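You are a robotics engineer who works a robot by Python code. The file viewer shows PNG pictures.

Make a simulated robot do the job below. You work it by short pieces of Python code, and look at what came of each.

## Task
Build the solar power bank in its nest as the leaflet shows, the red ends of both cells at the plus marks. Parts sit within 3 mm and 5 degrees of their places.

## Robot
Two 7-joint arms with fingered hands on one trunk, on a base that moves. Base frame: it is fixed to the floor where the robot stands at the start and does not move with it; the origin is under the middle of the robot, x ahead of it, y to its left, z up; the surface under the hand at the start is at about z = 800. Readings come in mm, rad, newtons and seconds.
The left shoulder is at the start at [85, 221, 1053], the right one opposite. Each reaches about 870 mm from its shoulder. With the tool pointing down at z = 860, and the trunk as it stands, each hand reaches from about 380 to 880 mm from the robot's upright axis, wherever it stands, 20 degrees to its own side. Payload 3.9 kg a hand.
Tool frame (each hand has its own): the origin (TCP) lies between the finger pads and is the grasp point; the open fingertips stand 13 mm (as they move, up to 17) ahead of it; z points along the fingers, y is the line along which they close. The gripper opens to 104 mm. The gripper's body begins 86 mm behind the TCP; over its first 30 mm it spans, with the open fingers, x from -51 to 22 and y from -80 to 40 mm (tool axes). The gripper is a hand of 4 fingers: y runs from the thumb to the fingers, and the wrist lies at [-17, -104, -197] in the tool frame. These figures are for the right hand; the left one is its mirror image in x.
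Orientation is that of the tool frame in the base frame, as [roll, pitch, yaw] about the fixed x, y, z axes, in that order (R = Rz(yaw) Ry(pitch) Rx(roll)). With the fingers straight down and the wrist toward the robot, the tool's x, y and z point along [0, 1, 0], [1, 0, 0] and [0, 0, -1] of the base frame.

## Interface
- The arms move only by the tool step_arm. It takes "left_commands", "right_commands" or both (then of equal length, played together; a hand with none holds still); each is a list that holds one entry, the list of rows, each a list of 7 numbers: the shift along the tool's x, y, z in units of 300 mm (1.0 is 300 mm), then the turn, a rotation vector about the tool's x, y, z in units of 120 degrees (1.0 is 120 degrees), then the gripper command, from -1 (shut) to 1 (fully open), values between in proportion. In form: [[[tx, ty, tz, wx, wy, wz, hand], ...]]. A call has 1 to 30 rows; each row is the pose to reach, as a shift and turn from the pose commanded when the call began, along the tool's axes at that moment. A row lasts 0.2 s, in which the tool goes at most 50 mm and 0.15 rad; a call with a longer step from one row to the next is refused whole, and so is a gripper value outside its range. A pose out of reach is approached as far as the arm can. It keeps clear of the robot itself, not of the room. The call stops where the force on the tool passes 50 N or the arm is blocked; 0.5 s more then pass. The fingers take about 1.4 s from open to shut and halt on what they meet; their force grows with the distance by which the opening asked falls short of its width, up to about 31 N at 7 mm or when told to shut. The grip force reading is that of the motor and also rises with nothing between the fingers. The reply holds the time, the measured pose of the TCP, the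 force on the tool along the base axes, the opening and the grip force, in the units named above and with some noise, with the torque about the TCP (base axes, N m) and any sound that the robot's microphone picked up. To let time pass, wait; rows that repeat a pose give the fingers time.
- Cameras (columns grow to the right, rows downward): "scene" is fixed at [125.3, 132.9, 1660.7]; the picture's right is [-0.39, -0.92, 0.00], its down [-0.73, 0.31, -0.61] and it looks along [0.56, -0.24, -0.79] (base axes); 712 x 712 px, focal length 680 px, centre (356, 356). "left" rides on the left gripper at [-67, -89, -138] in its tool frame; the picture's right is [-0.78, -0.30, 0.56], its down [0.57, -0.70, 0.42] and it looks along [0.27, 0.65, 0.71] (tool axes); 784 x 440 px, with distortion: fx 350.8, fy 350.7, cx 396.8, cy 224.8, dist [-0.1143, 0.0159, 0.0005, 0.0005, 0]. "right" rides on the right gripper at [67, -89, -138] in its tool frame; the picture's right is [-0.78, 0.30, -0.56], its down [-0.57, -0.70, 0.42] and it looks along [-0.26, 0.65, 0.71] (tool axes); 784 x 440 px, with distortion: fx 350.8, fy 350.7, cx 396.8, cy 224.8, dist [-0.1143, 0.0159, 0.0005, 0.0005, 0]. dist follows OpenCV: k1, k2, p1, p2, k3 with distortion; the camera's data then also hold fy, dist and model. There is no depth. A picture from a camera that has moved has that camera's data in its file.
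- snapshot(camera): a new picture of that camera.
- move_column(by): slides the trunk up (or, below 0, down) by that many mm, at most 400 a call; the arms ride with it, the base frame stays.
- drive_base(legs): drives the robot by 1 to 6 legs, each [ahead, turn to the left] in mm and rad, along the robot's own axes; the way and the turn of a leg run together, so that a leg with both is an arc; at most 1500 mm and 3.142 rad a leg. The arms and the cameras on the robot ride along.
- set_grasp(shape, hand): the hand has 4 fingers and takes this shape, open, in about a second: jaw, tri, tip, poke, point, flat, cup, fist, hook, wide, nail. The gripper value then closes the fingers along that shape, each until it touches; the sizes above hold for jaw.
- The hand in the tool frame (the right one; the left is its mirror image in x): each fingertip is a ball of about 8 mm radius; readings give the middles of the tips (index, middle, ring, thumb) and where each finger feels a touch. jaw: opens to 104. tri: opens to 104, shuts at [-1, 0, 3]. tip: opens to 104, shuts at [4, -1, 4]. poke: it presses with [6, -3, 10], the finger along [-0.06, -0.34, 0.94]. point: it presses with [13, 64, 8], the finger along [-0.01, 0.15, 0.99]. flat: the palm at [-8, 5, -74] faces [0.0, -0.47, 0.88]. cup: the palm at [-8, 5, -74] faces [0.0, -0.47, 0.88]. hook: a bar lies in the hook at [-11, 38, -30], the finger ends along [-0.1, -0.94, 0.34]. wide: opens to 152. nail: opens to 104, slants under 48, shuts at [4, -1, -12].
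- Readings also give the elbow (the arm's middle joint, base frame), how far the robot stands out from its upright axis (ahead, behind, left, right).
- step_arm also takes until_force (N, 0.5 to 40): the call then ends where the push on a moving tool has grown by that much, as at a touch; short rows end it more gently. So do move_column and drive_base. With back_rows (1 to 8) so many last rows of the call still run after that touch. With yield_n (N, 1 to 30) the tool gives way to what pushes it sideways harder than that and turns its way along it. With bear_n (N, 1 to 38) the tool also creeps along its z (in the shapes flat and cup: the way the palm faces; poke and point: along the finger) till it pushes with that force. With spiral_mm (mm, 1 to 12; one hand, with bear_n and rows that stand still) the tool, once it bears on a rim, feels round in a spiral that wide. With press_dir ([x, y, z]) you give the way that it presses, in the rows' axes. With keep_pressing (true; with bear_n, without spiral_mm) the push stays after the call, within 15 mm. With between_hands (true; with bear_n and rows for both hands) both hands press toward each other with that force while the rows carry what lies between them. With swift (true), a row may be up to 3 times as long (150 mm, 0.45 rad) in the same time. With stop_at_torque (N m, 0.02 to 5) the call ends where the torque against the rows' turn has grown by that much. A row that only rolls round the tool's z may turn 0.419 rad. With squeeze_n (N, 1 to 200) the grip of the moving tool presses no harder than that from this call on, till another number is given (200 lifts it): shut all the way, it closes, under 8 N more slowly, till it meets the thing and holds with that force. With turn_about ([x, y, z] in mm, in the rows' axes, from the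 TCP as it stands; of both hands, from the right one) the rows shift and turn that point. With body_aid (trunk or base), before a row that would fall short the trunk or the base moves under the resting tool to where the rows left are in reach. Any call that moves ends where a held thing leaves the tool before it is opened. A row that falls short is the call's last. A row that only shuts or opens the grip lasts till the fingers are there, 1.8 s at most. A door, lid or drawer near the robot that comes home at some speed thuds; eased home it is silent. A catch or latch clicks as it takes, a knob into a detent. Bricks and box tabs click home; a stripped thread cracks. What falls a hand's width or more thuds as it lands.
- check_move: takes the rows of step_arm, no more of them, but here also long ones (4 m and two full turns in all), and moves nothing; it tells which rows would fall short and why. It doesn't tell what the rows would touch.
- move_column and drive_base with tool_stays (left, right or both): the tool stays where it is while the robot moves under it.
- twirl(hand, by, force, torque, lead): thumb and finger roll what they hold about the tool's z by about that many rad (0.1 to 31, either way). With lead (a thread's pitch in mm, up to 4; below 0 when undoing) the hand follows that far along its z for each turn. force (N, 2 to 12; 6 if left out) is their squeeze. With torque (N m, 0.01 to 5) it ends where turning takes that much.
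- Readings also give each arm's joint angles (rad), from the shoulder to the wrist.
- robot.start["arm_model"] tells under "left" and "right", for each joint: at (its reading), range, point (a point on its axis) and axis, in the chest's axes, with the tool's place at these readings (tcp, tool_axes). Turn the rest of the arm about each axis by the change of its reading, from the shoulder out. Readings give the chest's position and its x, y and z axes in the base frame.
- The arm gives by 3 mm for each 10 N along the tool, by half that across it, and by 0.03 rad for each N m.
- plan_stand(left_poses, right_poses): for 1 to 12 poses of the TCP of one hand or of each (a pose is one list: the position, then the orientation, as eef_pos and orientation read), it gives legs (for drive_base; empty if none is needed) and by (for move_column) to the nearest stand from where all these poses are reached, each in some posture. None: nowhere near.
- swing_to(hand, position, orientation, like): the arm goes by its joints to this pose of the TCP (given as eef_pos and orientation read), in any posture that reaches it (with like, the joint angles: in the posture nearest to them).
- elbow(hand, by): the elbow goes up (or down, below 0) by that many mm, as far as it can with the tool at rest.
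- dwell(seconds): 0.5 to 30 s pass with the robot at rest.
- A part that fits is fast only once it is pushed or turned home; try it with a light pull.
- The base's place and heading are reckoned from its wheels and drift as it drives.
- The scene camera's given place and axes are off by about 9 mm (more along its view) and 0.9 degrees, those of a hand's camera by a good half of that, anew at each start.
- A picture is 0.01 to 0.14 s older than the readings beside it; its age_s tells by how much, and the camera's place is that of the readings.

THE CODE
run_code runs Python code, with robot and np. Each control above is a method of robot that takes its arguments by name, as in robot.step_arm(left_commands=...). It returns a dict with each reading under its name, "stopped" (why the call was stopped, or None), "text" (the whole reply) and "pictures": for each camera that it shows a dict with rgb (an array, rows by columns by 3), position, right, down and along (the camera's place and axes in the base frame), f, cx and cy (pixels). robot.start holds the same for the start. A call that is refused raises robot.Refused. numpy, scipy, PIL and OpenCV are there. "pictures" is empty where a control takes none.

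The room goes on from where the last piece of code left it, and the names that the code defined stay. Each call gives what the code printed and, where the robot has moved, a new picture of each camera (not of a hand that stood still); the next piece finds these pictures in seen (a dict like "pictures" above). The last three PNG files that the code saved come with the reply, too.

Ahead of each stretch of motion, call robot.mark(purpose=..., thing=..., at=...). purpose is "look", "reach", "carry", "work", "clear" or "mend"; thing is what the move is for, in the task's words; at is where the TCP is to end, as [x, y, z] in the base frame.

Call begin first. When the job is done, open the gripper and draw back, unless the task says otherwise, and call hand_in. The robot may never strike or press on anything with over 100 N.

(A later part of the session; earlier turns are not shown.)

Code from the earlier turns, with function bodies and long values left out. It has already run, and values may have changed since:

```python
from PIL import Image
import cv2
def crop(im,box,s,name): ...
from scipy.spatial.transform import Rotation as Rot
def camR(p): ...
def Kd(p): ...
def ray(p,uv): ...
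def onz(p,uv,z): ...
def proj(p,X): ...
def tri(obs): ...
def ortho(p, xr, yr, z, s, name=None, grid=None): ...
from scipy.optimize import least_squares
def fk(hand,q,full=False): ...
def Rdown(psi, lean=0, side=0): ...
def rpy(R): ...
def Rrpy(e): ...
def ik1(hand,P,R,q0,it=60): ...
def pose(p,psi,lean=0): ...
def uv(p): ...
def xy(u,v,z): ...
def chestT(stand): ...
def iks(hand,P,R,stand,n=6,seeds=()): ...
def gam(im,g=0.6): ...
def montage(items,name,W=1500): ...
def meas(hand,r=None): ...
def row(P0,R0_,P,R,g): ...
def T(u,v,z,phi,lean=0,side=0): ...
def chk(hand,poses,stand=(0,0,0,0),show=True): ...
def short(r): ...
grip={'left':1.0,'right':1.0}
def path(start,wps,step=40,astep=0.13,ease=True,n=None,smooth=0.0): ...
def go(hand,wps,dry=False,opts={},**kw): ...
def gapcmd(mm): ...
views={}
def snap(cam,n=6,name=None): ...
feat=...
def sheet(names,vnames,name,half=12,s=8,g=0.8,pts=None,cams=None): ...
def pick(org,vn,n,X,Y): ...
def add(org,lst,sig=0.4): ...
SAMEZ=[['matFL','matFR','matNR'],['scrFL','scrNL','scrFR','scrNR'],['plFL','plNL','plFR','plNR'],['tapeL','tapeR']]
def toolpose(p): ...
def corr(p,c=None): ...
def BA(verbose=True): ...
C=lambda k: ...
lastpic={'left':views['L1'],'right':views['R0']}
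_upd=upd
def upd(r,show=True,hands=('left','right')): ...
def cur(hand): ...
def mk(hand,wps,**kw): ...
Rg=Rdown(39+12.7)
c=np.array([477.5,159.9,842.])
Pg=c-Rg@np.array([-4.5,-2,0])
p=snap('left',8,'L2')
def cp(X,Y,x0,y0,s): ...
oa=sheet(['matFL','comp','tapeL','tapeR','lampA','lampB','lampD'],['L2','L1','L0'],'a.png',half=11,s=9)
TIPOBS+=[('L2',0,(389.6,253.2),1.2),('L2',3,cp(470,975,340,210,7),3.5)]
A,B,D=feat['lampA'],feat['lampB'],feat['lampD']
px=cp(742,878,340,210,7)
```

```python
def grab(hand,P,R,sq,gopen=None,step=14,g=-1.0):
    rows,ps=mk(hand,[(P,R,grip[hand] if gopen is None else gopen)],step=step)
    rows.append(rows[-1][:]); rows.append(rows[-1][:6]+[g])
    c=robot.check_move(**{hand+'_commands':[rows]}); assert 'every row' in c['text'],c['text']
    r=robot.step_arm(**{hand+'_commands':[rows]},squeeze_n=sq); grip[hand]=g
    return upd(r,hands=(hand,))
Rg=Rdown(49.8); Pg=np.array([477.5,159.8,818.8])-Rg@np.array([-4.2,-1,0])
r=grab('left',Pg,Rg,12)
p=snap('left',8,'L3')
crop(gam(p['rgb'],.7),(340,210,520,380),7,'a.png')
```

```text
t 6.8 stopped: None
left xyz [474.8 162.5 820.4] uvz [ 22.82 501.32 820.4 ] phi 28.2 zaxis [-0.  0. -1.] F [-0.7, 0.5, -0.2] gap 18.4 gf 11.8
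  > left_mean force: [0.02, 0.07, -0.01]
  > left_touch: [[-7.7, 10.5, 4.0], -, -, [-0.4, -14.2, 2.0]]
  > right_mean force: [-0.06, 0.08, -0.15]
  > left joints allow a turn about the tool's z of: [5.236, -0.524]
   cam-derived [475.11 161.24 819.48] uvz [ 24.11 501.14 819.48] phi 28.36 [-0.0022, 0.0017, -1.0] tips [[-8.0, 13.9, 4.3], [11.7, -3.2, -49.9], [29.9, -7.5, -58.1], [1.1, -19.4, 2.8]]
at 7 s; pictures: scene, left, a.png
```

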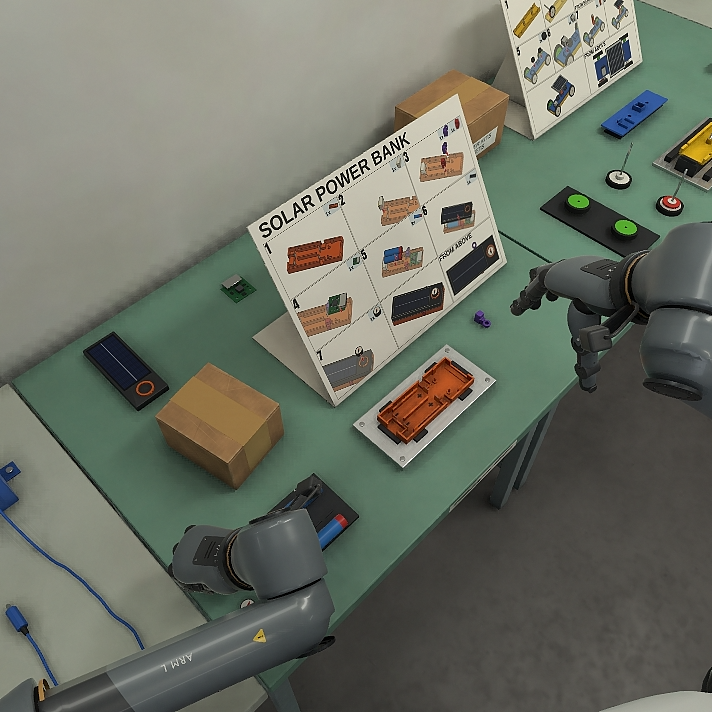

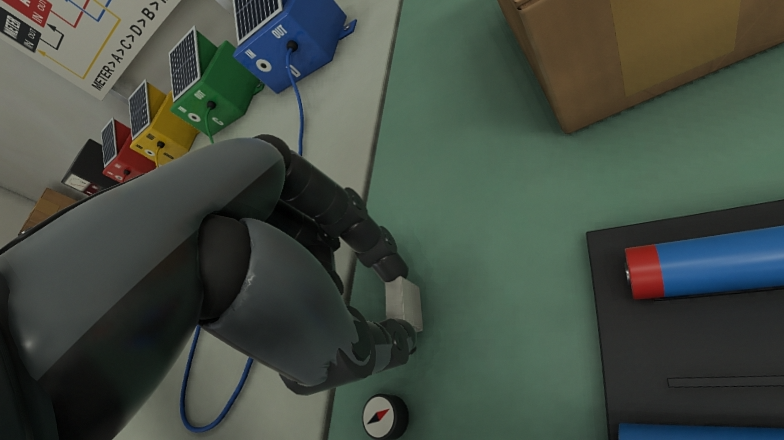

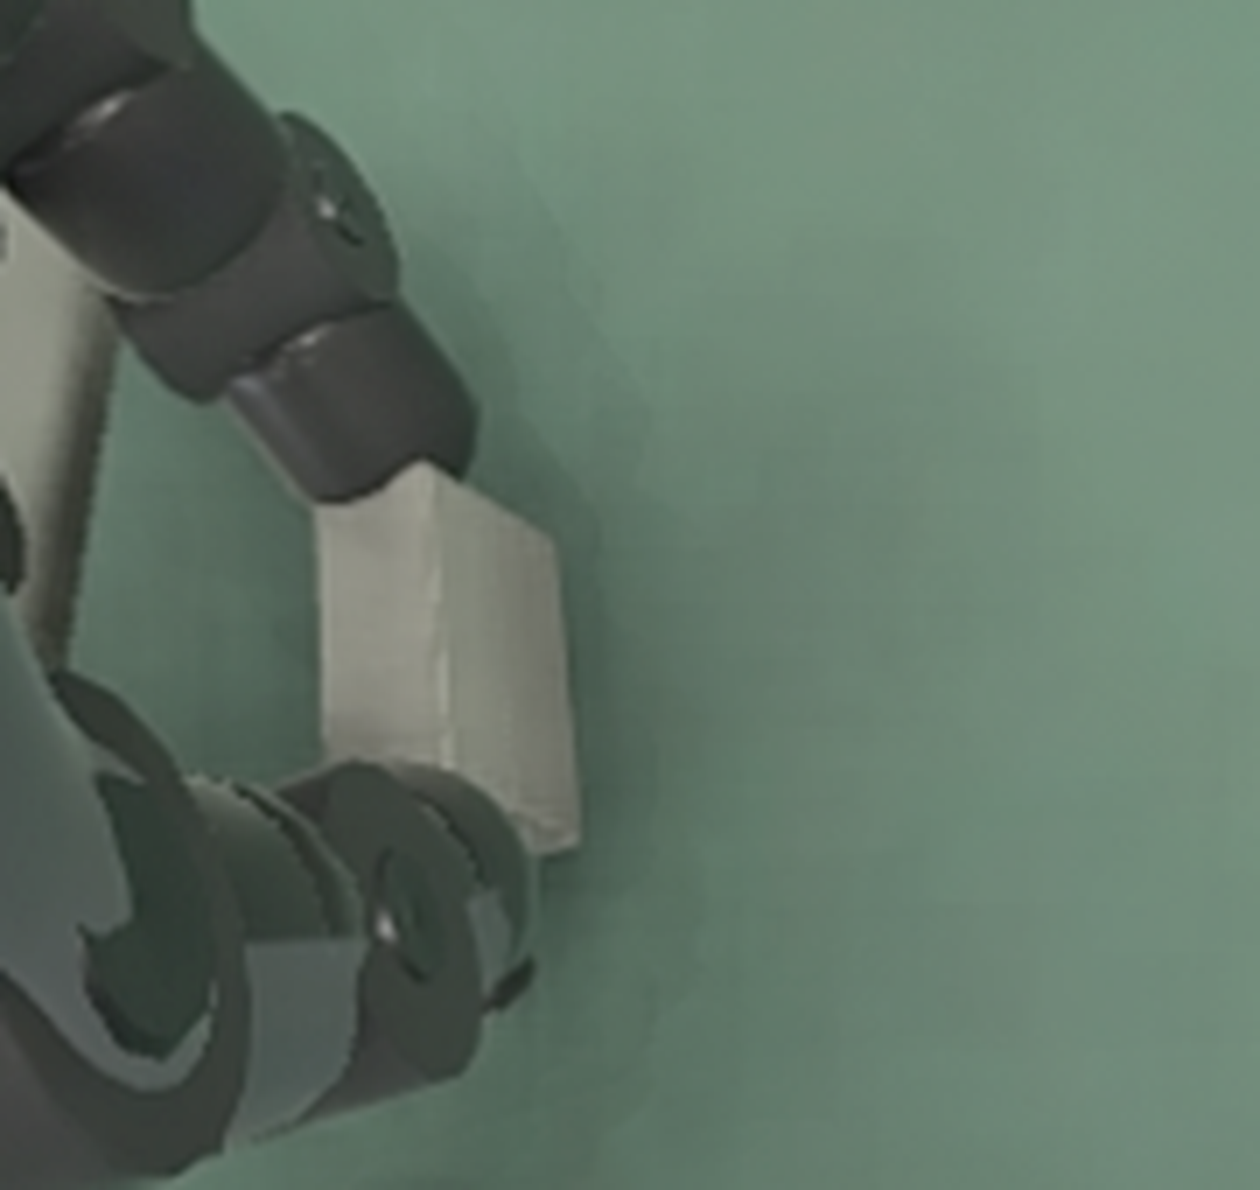

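```python
robot.mark(purpose='carry',thing='lamp to its pocket in the shell',at=[577,-122,833])
P0,R0_=cur('left'); Rp=Rdown(21.8+14)
Ph=np.array([578.9,-126.1,872])-Rp@np.array([-4,-2,0])
r=go('left',[(P0+[0,0,55],R0_),(Ph+[0,0,15]+0.15*(P0-Ph)*[1,1,0],Rp),(Ph,Rp)],smooth=0.5)
p=snap('left',8,'L4')
crop(gam(p['rgb'],.8),(340,170,784,440),3.4,'a.png')
```

```text
t 9.5 stopped: None
left xyz [ 581.1 -123.   873.9] uvz [327.42 495.59 873.9 ] phi 14.7 zaxis [ 0.  0. -1.] F [-0.2, 0.2, -0.4] gap 18.3 gf 12.1
  > left_touch: [[-7.6, 8.5, 3.8], -, -, [-1.0, -14.3, 3.0]]
  > left joints allow a turn about the tool's z of: [2.967, -0.349]
   cam-derived [ 579.23 -122.42  874.  ] uvz [326.19 494.06 874.  ] phi 14.67 [0.0016, 0.0004, -1.0] tips [[-8.0, 13.9, 4.3], [10.8, -1.6, -57.1], [30.0, -4.8, -64.2], [-0.2, -20.2, 3.7]]
at 9 s; pictures: scene, left, a.png
```

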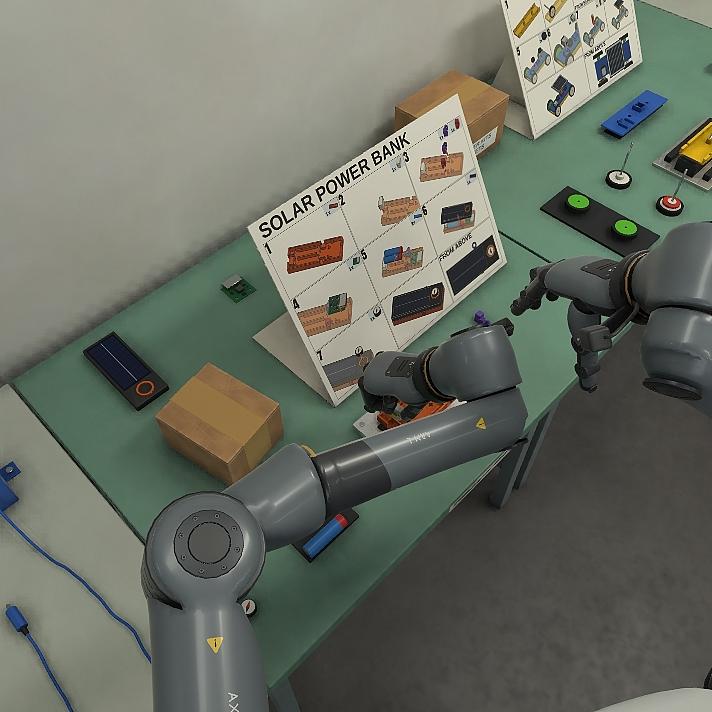

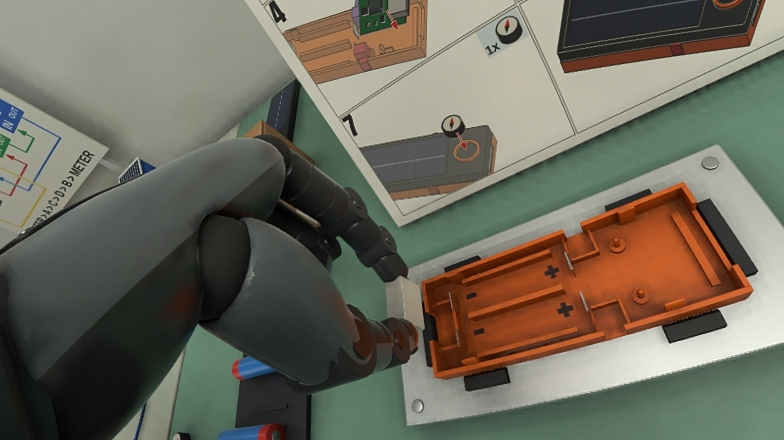

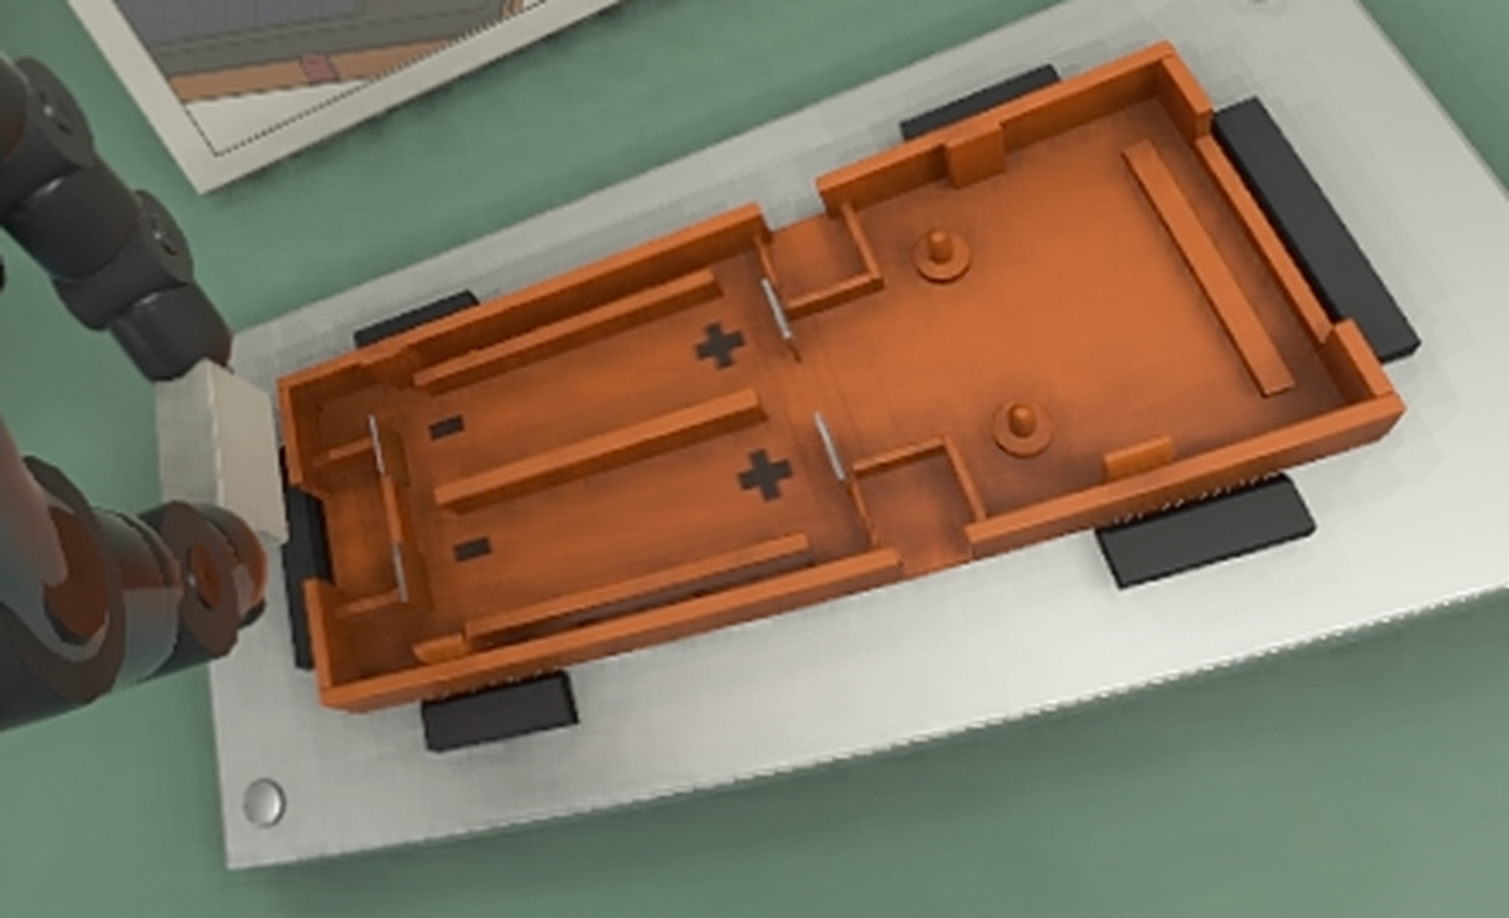

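```python
def sheetc(names,vn,name,**k): return sheet(names,vn,name,cams={v:C(v) for v in vn},**k)
L4=C('L4')
for n,(X,Y,z) in dict(shFL=(277,379,826),shNL=(322,692,826),shFR=(1168,40,826),shNR=(1405,402,826),plusF=(719,344,816),plusN=(764,474,816),minF=(446,427,816),minN=(472,548,816)).items():
    feat[n]=onz(L4,cp(X,Y,340,170,3.4),z)
feat['leafBL']=onz(L4,cp(201,196,340,170,3.4),803)
oa=sheetc(['shFL','shNL','shFR','shNR','plusF','plusN','leafBL'],['L4','L0','R0','S0'],'a.png',half=11,s=9)
ob=sheetc(['minF','minN','scrNL','scrFR','plNL','plFR','comp'],['L4','L0','R0','S0'],'b.png',half=11,s=9)
crop(gam(views['L4']['rgb'],.8),(375,255,495,395),10,'c.png')
```

```text
at 9 s; pictures: a.png, b.png, c.png
```

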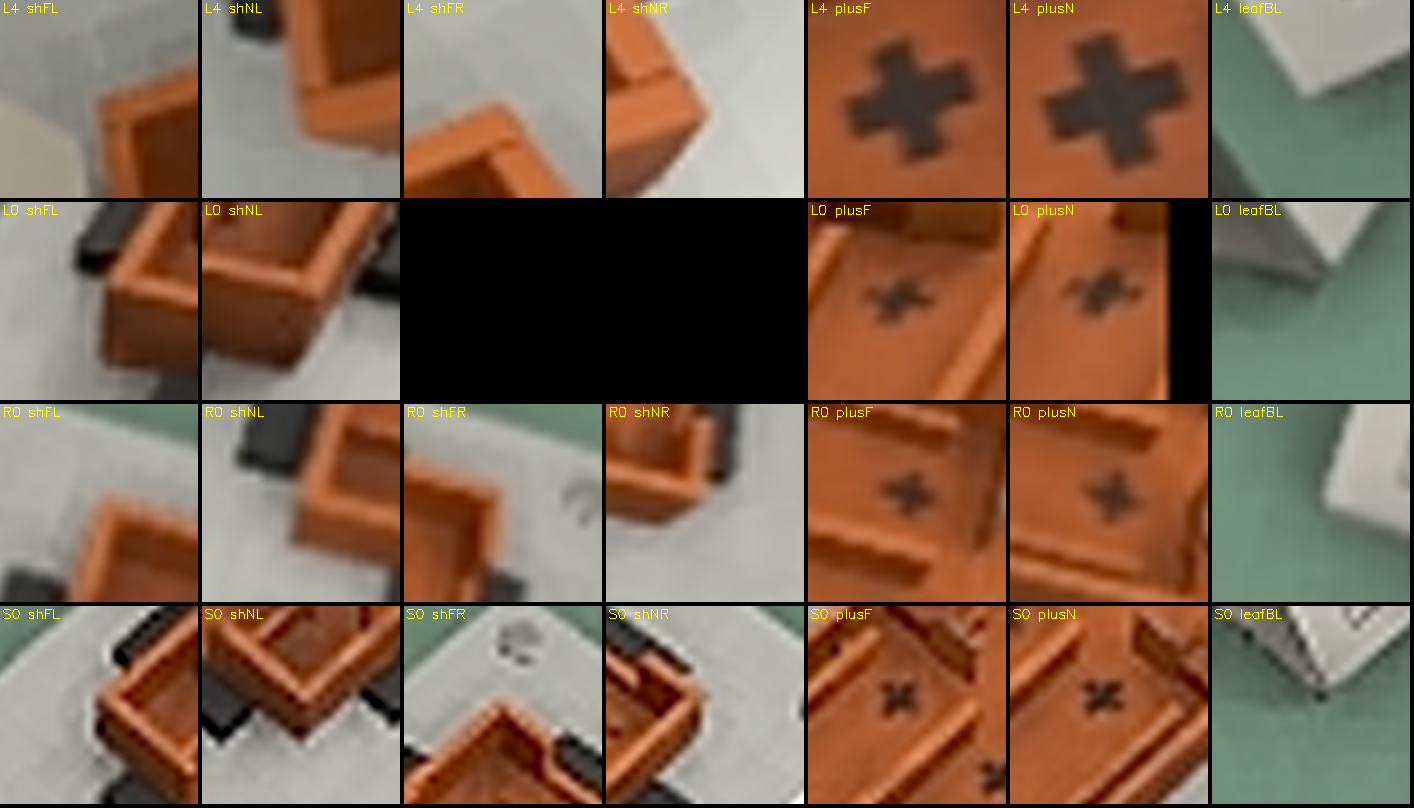

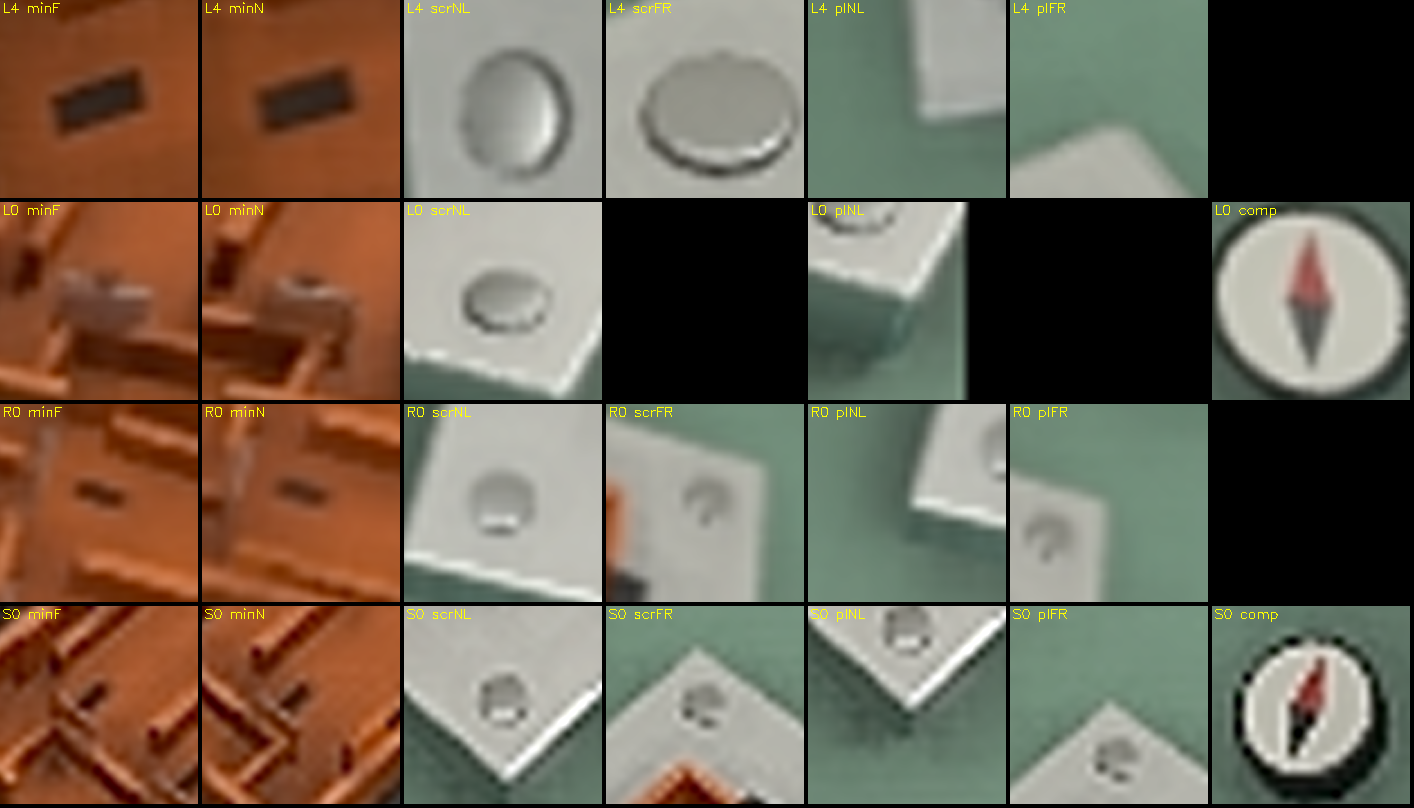

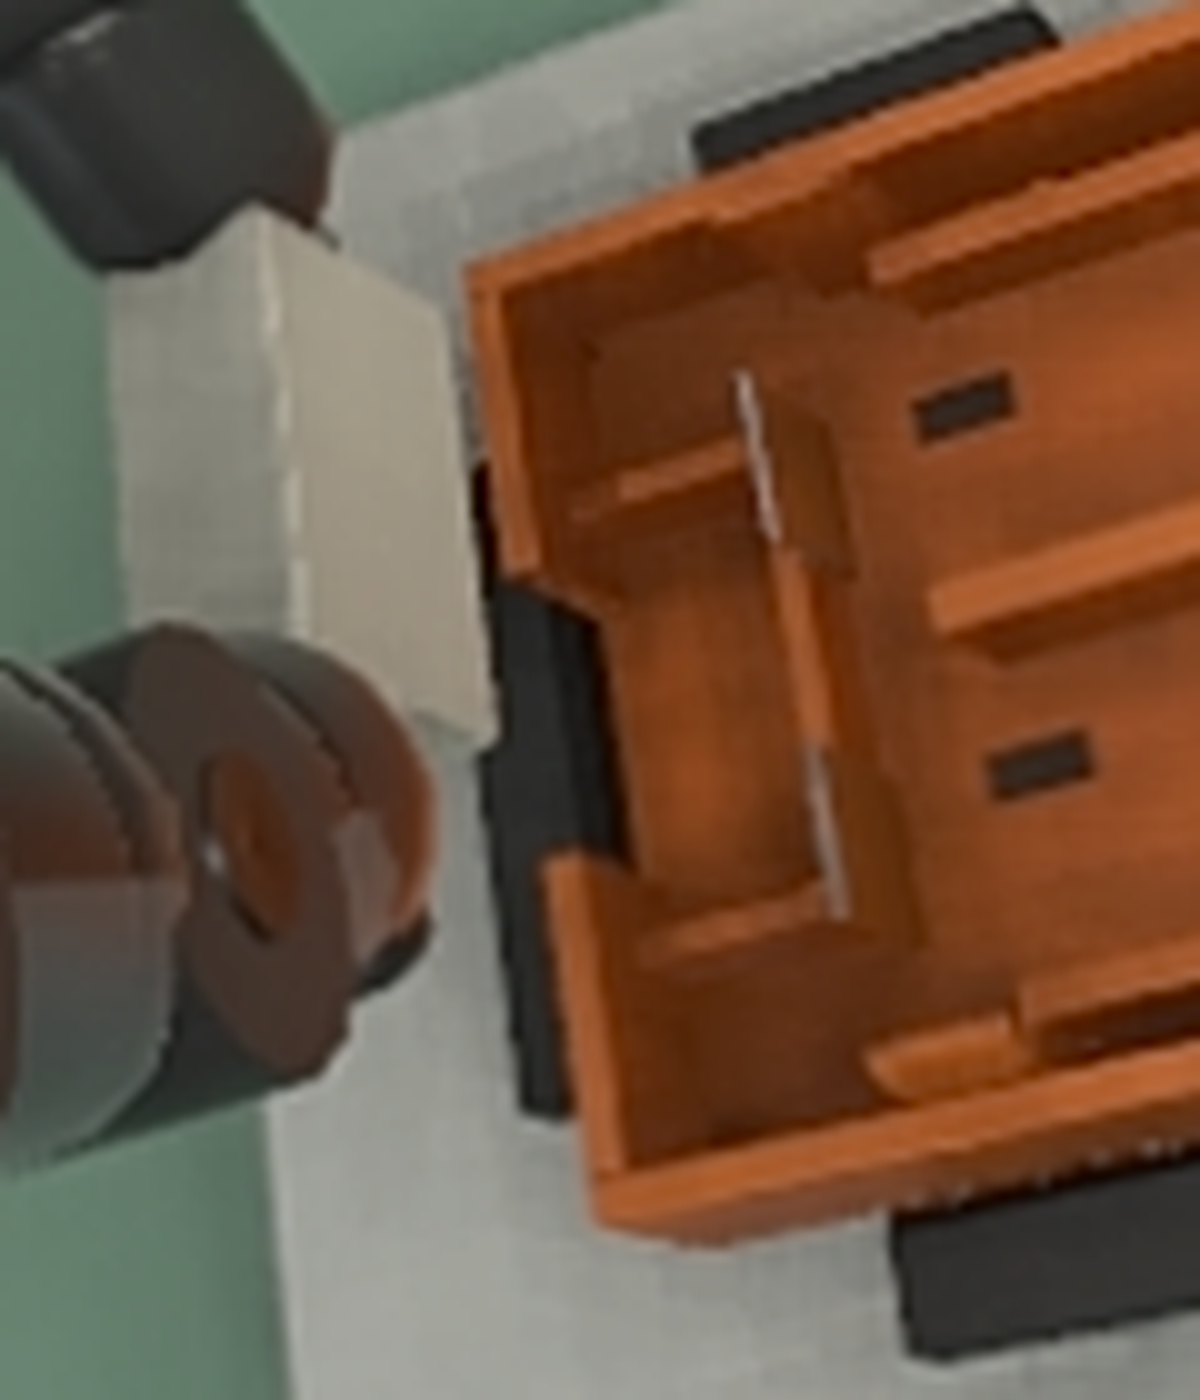

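```python
add(oa,[('L4','shFL',97,101),('L0','shFL',105,290),('R0','shFL',103,493),('S0','shFL',96,700),
 ('L4','shNL',301,133),('L0','shNL',317,297),('R0','shNL',297,508),('S0','shNL',305,705),
 ('L4','shFR',505,98),('R0','shFR',505,487),('S0','shFR',503,698),
 ('L4','shNR',710,114),('R0','shNR',706,498),('S0','shNR',707,696)],0.45)
add(oa,[('L4','plusF',909,100),('L0','plusF',900,300),('R0','plusF',909,494),('S0','plusF',899,698),('L4','plusN',1115,101),('L0','plusN',1102,294),('R0','plusN',1111,496),('S0','plusN',1104,697)],0.25)
add(oa,[('L4','leafBL',1306,101),('L0','leafBL',1334,270),('R0','leafBL',1321,505),('S0','leafBL',1326,691)],0.6)
add(ob,[('L4','minF',98,102),('R0','minF',98,494),('L4','minN',306,101),('R0','minN',303,492)],0.25)
add(ob,[('L4','scrNL',513,114),('L4','scrFR',719,111),('L4','plNL',918,123),('L4','plFR',1121,120)],0.5)
SAMEZ+=[['shFL','shNL','shFR','shNR'],['plusF','plusN','minF','minN']]
BA()
sh=np.array([feat[k] for k in ('shFL','shNL','shFR','shNR')])
SC=sh.mean(0); d=(sh[2]+sh[3]-sh[0]-sh[1])/2; w=(sh[0]+sh[2]-sh[1]-sh[3])/2
print('centre',SC,'L',np.linalg.norm(d),'W',np.linalg.norm(w),np.degrees(np.arctan2(d[1],d[0]))+90,np.degrees(np.arctan2(w[1],w[0])))
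SH={'c':SC.copy(),'th':np.degrees(np.arctan2(d[1],d[0]))+90}
def shR(): 
    t=np.radians(SH['th']); return np.array([[np.sin(t),-np.cos(t),0],[np.cos(t),np.sin(t),0],[0,0,1]]).T
def W_(a): return SH['c']+np.array(a,float)@shR().T   # shell frame (a along, b far, h from rim) -> base
def A_(p): return (np.array(p,float)-SH['c'])@shR()
for k in feat: 
    if k[:2] in('sh','pl','mi','sc'): print(k,A_(feat[k]))
def sortho(p,ar,br,h,s,name=None,grid=5,g=.8):
    a=np.arange(ar[0],ar[1],1/s); b=np.arange(br[1],br[0],-1/s); A,B=np.meshgrid(a,b)
    q=proj(p,W_(np.stack([A.ravel(),B.ravel(),np.full(A.size,h)],1))).astype(np.float32)
    im=np.ascontiguousarray(cv2.remap(gam(p['rgb'],g),q[:,0].reshape(A.shape),q[:,1].reshape(A.shape),cv2.INTER_CUBIC))
    if grid:
        ov=im.copy()
        for x in np.arange(np.ceil(ar[0]/grid)*grid,ar[1],grid):
            c=int(round((x-ar[0])*s)); cv2.line(ov,(c,0),(c,im.shape[0]),(0,255,255),1)
        for y in np.arange(np.ceil(br[0]/grid)*grid,br[1],grid):
            r=int(round((br[1]-y)*s)); cv2.line(ov,(0,r),(im.shape[1],r),(0,255,255),1)
        im=cv2.addWeighted(im,0.78,ov,0.22,0)
        for x in np.arange(np.ceil(ar[0]/grid)*grid,ar[1],grid): cv2.putText(im,'%d'%x,(int((x-ar[0])*s)+2,12),0,0.4,(255,255,255),1)
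        for y in np.arange(np.ceil(br[0]/grid)*grid,br[1],grid): cv2.putText(im,'%d'%y,(2,int((br[1]-y)*s)-2),0,0.4,(255,255,255),1)
    if name: Image.fromarray(im).save(name)
    return im
sortho(C('L4'),(-85,85),(-40,40),0,9,'a.png');
```

```text
left [ 4.03  0.71  3.65  5.61  0.1  -0.5 ] +- [0.73 0.54 1.34 2.18 1.71 0.9 ]
right [ -3.35   1.59 -11.22  -3.68   0.07   3.82] +- [1.73 1.89 1.25 3.68 3.32 2.15]
scene [ 3.28 -8.52  7.24 -7.1   6.1  10.22] +- [3.44 4.76 1.73 4.73 3.11 2.16]
comp [423.67 145.46 812.29] [0.46 0.59 1.1 ]
lampA [489.65 163.37 818.98] [0.47 0.65 1.15]
lampB [471.02 148.75 818.95] [0.47 0.65 1.15]
lampD [483.73 170.91 819.  ] [0.47 0.65 1.15]
leafBL [651.86 -64.2  807.  ] [0.64 0.85 1.51]
leafFoot [829.23   8.08 806.39] [3.84 1.14 4.2 ]
matFL [531.06  88.29 806.32] [0.52 0.7  1.25]
matFR [564.03   4.77 806.24] [0.51 0.76 1.25]
matNR [480.33 -28.29 806.24] [0.53 0.78 1.24]
minF [ 598.25 -139.17  816.53] [0.53 0.82 1.44]
minN [ 577.77 -147.35  816.58] [0.5  0.81 1.44]
plFL [610.35 -74.33 813.49] [0.59 0.84 1.28]
plFR [ 687.18 -268.95  813.44] [0.61 0.79 1.29]
plNL [ 518.23 -110.56  813.41] [0.5  0.78 1.26]
plNR [ 594.99 -305.68  813.44] [0.71 0.95 1.29]
plusF [ 614.42 -184.64  816.6 ] [0.55 0.76 1.44]
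plusN [ 593.93 -192.68  816.51] [0.53 0.75 1.43]
ringC [790.54 186.78 818.07] [4.79 0.95 5.21]
scrFL [605.04 -86.57 814.46] [0.57 0.83 1.3 ]
scrFR [ 674.8  -263.55  814.47] [0.61 0.78 1.3 ]
scrNL [ 530.5  -115.93  814.5 ] [0.47 0.77 1.27]
scrNR [ 600.09 -292.9   814.47] [0.66 0.89 1.3 ]
shFL [ 602.21 -109.15  827.33] [0.53 0.8  1.33]
shFR [ 657.41 -249.01  827.33] [0.6  0.76 1.34]
shNL [ 548.41 -130.39  827.3 ] [0.49 0.79 1.31]
shNR [ 603.42 -270.24  827.33] [0.55 0.71 1.34]
tapeL [598.92  85.09 812.09] [0.92 0.78 1.61]
tapeR [625.1   44.92 812.11] [1.06 0.81 1.61]
rms 0.4896842910553166 [] tips [ 1.88 -0.77 -0.27 -0.33  0.36 -0.31  0.16 -0.16]
centre [ 602.86 -189.7   827.32] L 150.31704801017838 W 57.928621939299994 21.506983224885445 21.507121264697133
scrFL [-95.15  39.83 -12.86]
scrNL [-95.16 -40.28 -12.83]
scrFR [ 95.09  39.85 -12.85]
scrNR [ 95.   -40.42 -12.85]
plFL [-104.59   49.26  -13.84]
plNL [-104.65  -49.72  -13.91]
plFR [104.64  49.39 -13.88]
plNR [105.02 -49.85 -13.88]
shFL [-75.18  28.92   0.  ]
shNL [-75.14 -28.92  -0.03]
shFR [75.18 29.01  0.01]
shNR [ 75.14 -29.01   0.01]
plusF [ -0.47  12.61 -10.72]
plusN [ -0.5   -9.4  -10.81]
minF [-48.7   14.24 -10.8 ]
minN [-48.6   -7.82 -10.74]
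at 9 s; pictures: a.png
```

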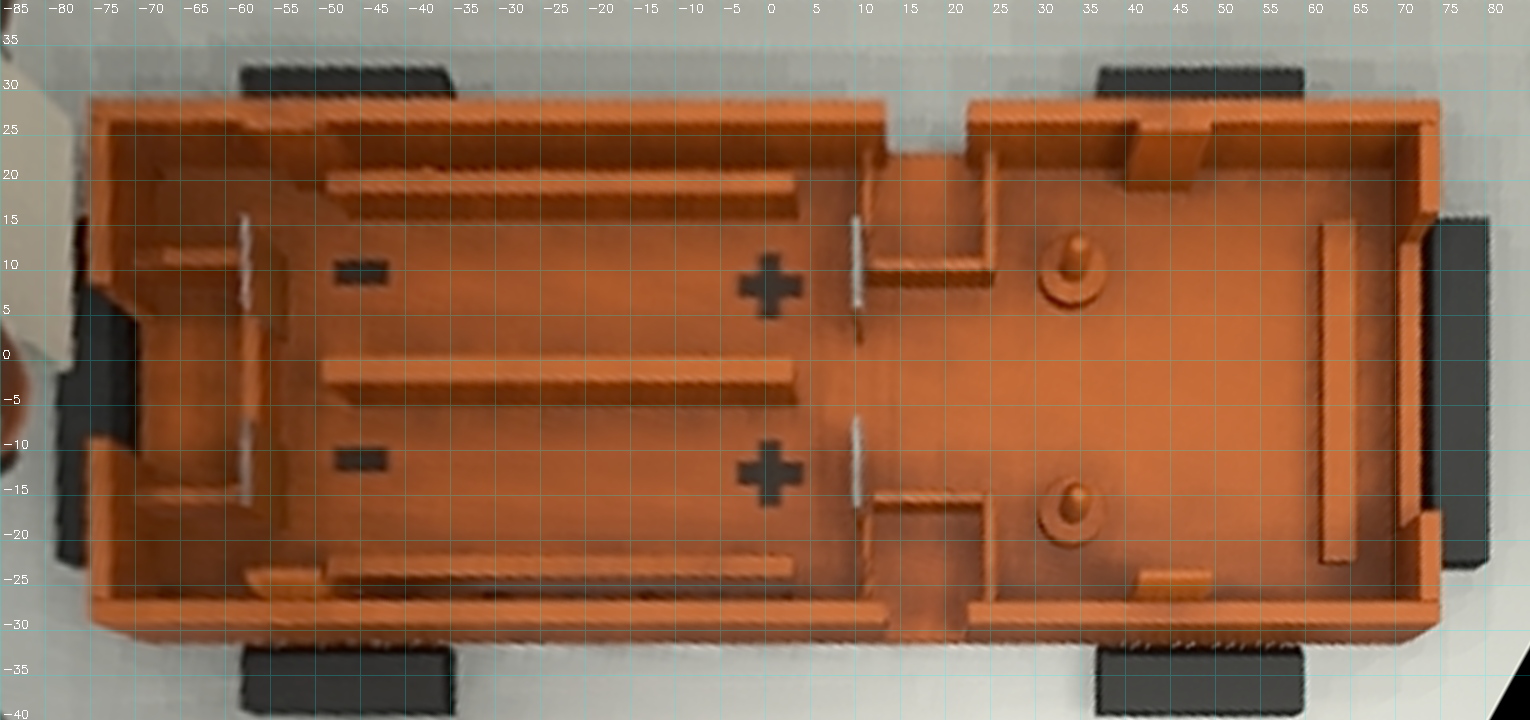

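```python
print('cam in shell frame',A_(C('L4')['position']),A_(C('R0')['position']),A_(C('L0')['position']),A_(C('S0')['position']))
ims=[sortho(C(k),(-82,-48),(-22,22),-4.4,11 ,g=.55) for k in ('L4','R0','L0','S0')]
Image.fromarray(np.hstack(ims)).save('a.png')
montage([(gam(views['L4']['rgb'],.5),(415,275,470,365),12),(gam(views['L1']['rgb'],.8),(445,308,490,360),14)],'b.png')
def Tcam(p):  # corrected camera in the tool frame
    P,R=toolpose(p); q=corr(p); q=dict(q); q['position']=R.T@(q['position']-P)
    q['right'],q['down'],q['along']=(R.T@camR(q)).T; return q
def lampm(x):  # top centre xyz + rotvec, in tool frame; local: x width, y length, z down
    c=x[:3];R=Rot.from_rotvec(x[3:6]).as_matrix(); w,l,h=4.8,11.9,x[6]
    return {k:c+R@np.array(v) for k,v in dict(A=(-w,l,0),B=(-w,-l,0),C=(w,-l,0),D=(w,l,0),Ab=(-w,l,h),Bb=(-w,-l,h)).items()}
def fitlamp(view,obs,lines,x0,sig):
    q=Tcam(views[view])
    def f(x):
        m=lampm(x); r=[(proj(q,m[k])[0]-px)/0.4 for k,px in obs.items()]
        for (k1,k2),px in lines:
            a,b=proj(q,[m[k1],m[k2]]); d=(b-a)/np.linalg.norm(b-a); r.append([(d[0]*(px[1]-a[1])-d[1]*(px[0]-a[0]))/0.3])
        r.append((x-x0)/sig); return np.concatenate(r)
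    s=least_squares(f,x0); print(view,'top centre',s.x[:3],'rot deg',np.degrees(s.x[3:6]),'h',s.x[6],'res',s.fun.round(1)); return s.x
P,R=toolpose(views['L3']); print('lamp before grip in tool',R.T@(np.array([477.4,159.85,818.97])-P))
c3=lambda X,Y:cp(X,Y,340,210,7); c4=lambda X,Y:cp(X,Y,375,255,10)
x0=np.array([-4,-2.5,0.5,0,0,np.radians(13),16.5])
x3=fitlamp('L3',dict(A=c3(427,457),Ab=c3(555,540),Bb=c3(581,845)),[(('A','B'),c3(439,600)),(('A','B'),c3(447,750)),(('C','D'),c3(316,520)),(('C','D'),c3(324,750))],x0,np.array([3,3,.3,.02,.03,.2,1.5]))
x4=fitlamp('L4',dict(A=c4(258,198),Ab=c4(440,310),Bb=c4(497,742)),[(('A','B'),c4(278,380)),(('A','B'),c4(301,620)),(('C','D'),c4(105,300)),(('C','D'),c4(129,620))],x3,np.array([3,3,.5,.03,.1,.2,.1]))
```

```text
cam in shell frame [ 17.63 -64.96 179.63] [ -84.82 -210.18  387.54] [-399.24  -84.29  361.03] [-465.07 -320.35  832.82]
lamp before grip in tool [-2.65  0.42  0.5 ]
L3 top centre [-3.36 -3.26  0.54] rot deg [ 0.7   1.26 16.72] h 17.766990023524738 res [ 0.4 -0.1 -0.5 -0.8  0.3  0.8 -0.8 -0.1 -0.2 -0.4  0.2 -0.3  0.1  0.6  0.7  0.3  0.8]
L4 top centre [-3.62 -2.95  0.89] rot deg [ 0.48  0.53 14.55] h 17.74936359767601 res [ 0.2 -0.6  0.3 -0.3  0.3  0.8 -0.1  0.5  0.5  0.5 -0.1  0.1  0.7 -0.1 -0.1 -0.2 -0.2]
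at 9 s; pictures: a.png, b.png
```

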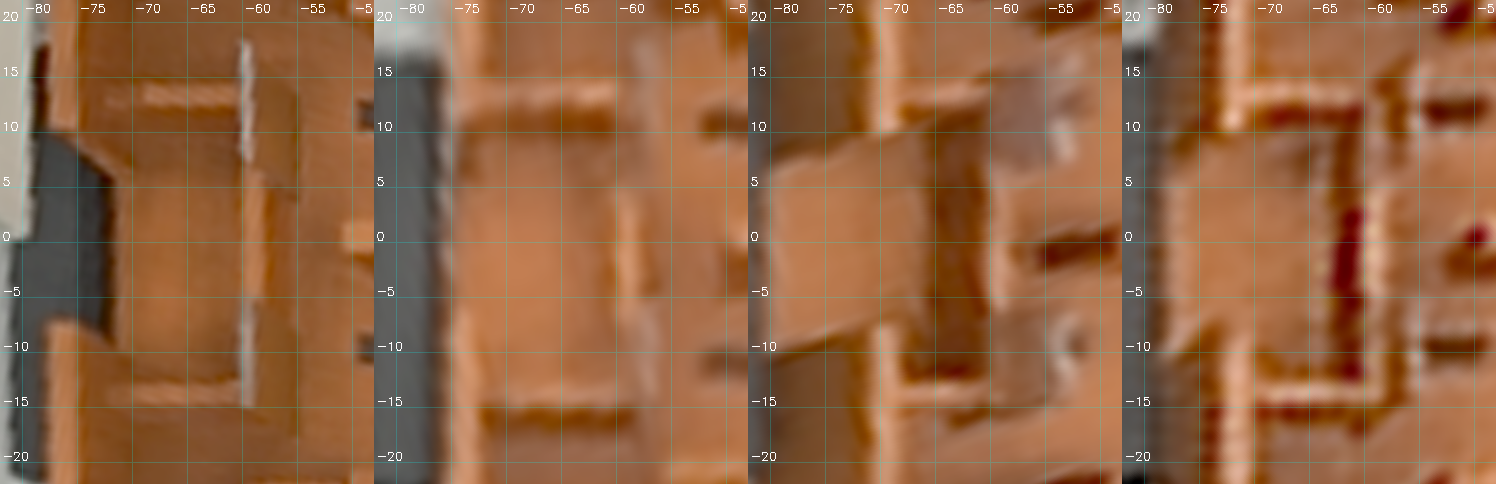

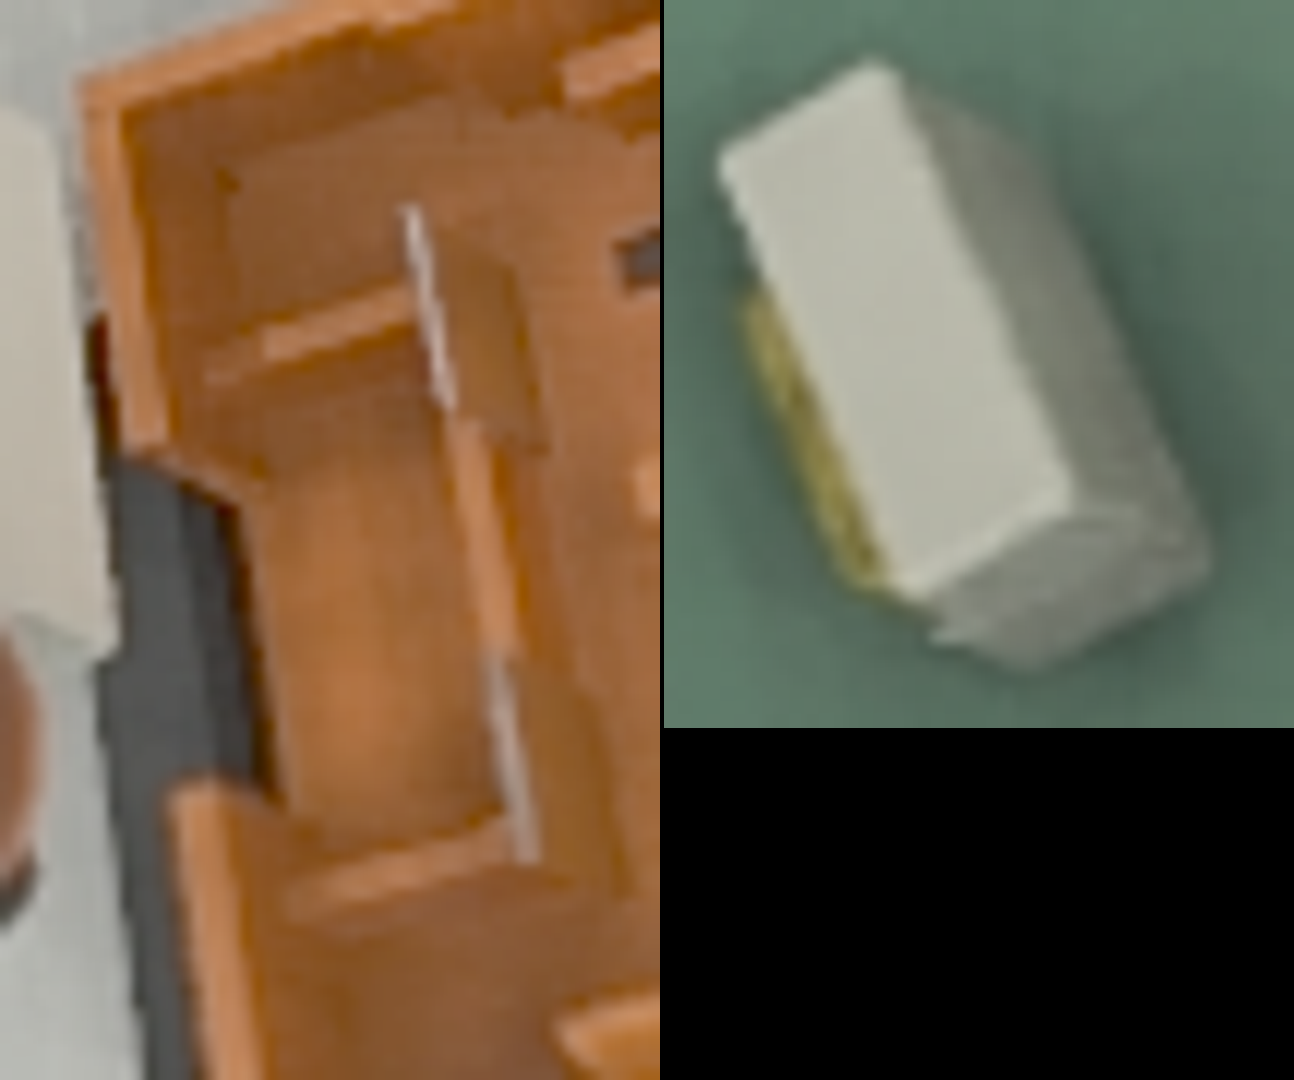

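```python
def phiR(phi,lean=0,side=0): return Rdown(SH['th']+phi,lean,side)
Rp=phiR(14.55); Pp=W_((-65.5,0,20.5))-Rp@x4[:3]
r=go('left',[(Pp,Rp)],step=14)
p=snap('left',8,'L5')
def overlay(q,segs,box,s,name=None,g=.7,pts=()):
    x0,y0,x1,y1=box
    A=np.float32([[1/s,0,x0-.5+.5/s],[0,1/s,y0-.5+.5/s]])
    im=np.ascontiguousarray(cv2.warpAffine(gam(q['rgb'],g),A,(int((x1-x0)*s),int((y1-y0)*s)),flags=cv2.INTER_CUBIC|cv2.WARP_INVERSE_MAP))
    for col,poly in segs:
        poly=np.array(poly,float); dense=np.concatenate([np.linspace(a,b,8) for a,b in zip(poly[:-1],poly[1:])])
        u=(proj(q,dense)-[x0,y0]+.5)*s-.5
        cv2.polylines(im,[np.round(u*16).astype(np.int32)],False,col,1,cv2.LINE_AA,4)
    for col,X in pts:
        u=((proj(q,X)[0]-[x0,y0]+.5)*s-.5); cv2.drawMarker(im,(int(round(u[0])),int(round(u[1]))),col,cv2.MARKER_CROSS,12,1)
    if name: Image.fromarray(im).save(name)
    return im
def rect(a0,a1,b0,b1,h): return [W_(x) for x in [(a0,b0,h),(a1,b0,h),(a1,b1,h),(a0,b1,h),(a0,b0,h)]]
CY=(0,255,255);YE=(255,255,0);GR=(0,255,0)
def shellsegs(): return [(CY,rect(-75.1,75.1,-29,29,0)),(CY,rect(-73,73,-27,27,0))]
P,R=toolpose(p); m={k:P+R@v for k,v in lampm(x4).items()}
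overlay(C('L5'),shellsegs()+[(GR,rect(-73,-60,-12.6,12.6,-4.4)),(YE,[m[k] for k in ('D','A','Ab','Bb','B','A')]),(YE,[m[k] for k in 'BCD'])],(365,225,495,385),8,'a.png')
overlay(C('L5'),shellsegs(),(380,110,784,400),3.7,'b.png')
print({k:A_(v) for k,v in m.items()})
```

```text
t 10.8 stopped: None
left xyz [ 579.7 -121.3  848.7] uvz [325.32 494.91 848.7 ] phi 14.3 zaxis [ 0. -0. -1.] F [-0.4, 0.0, -0.6] gap 18.2 gf 11.8
  > left_touch: [[-7.0, 10.2, 4.5], -, -, [-2.5, -14.5, 2.8]]
  > left joints allow a turn about the tool's z of: [2.967, -0.349]
   cam-derived [ 578.54 -123.05  848.61] uvz [326.52 493.18 848.61] phi 14.20 [0.0011, 0.0007, -1.0] tips [[-8.0, 13.9, 4.3], [10.8, -1.6, -57.1], [30.0, -4.1, -64.1], [-0.2, -20.2, 3.7]]
{'A': array([-61.81,  11.7 ,  20.26]), 'B': array([-61.96, -12.1 ,  20.45]), 'C': array([-71.56, -12.03,  20.53]), 'D': array([-71.41,  11.76,  20.34]), 'Ab': array([-61.96,  11.56,   2.51]), 'Bb': array([-62.11, -12.24,   2.7 ])}
at 11 s; pictures: scene, left, a.png, b.png
```

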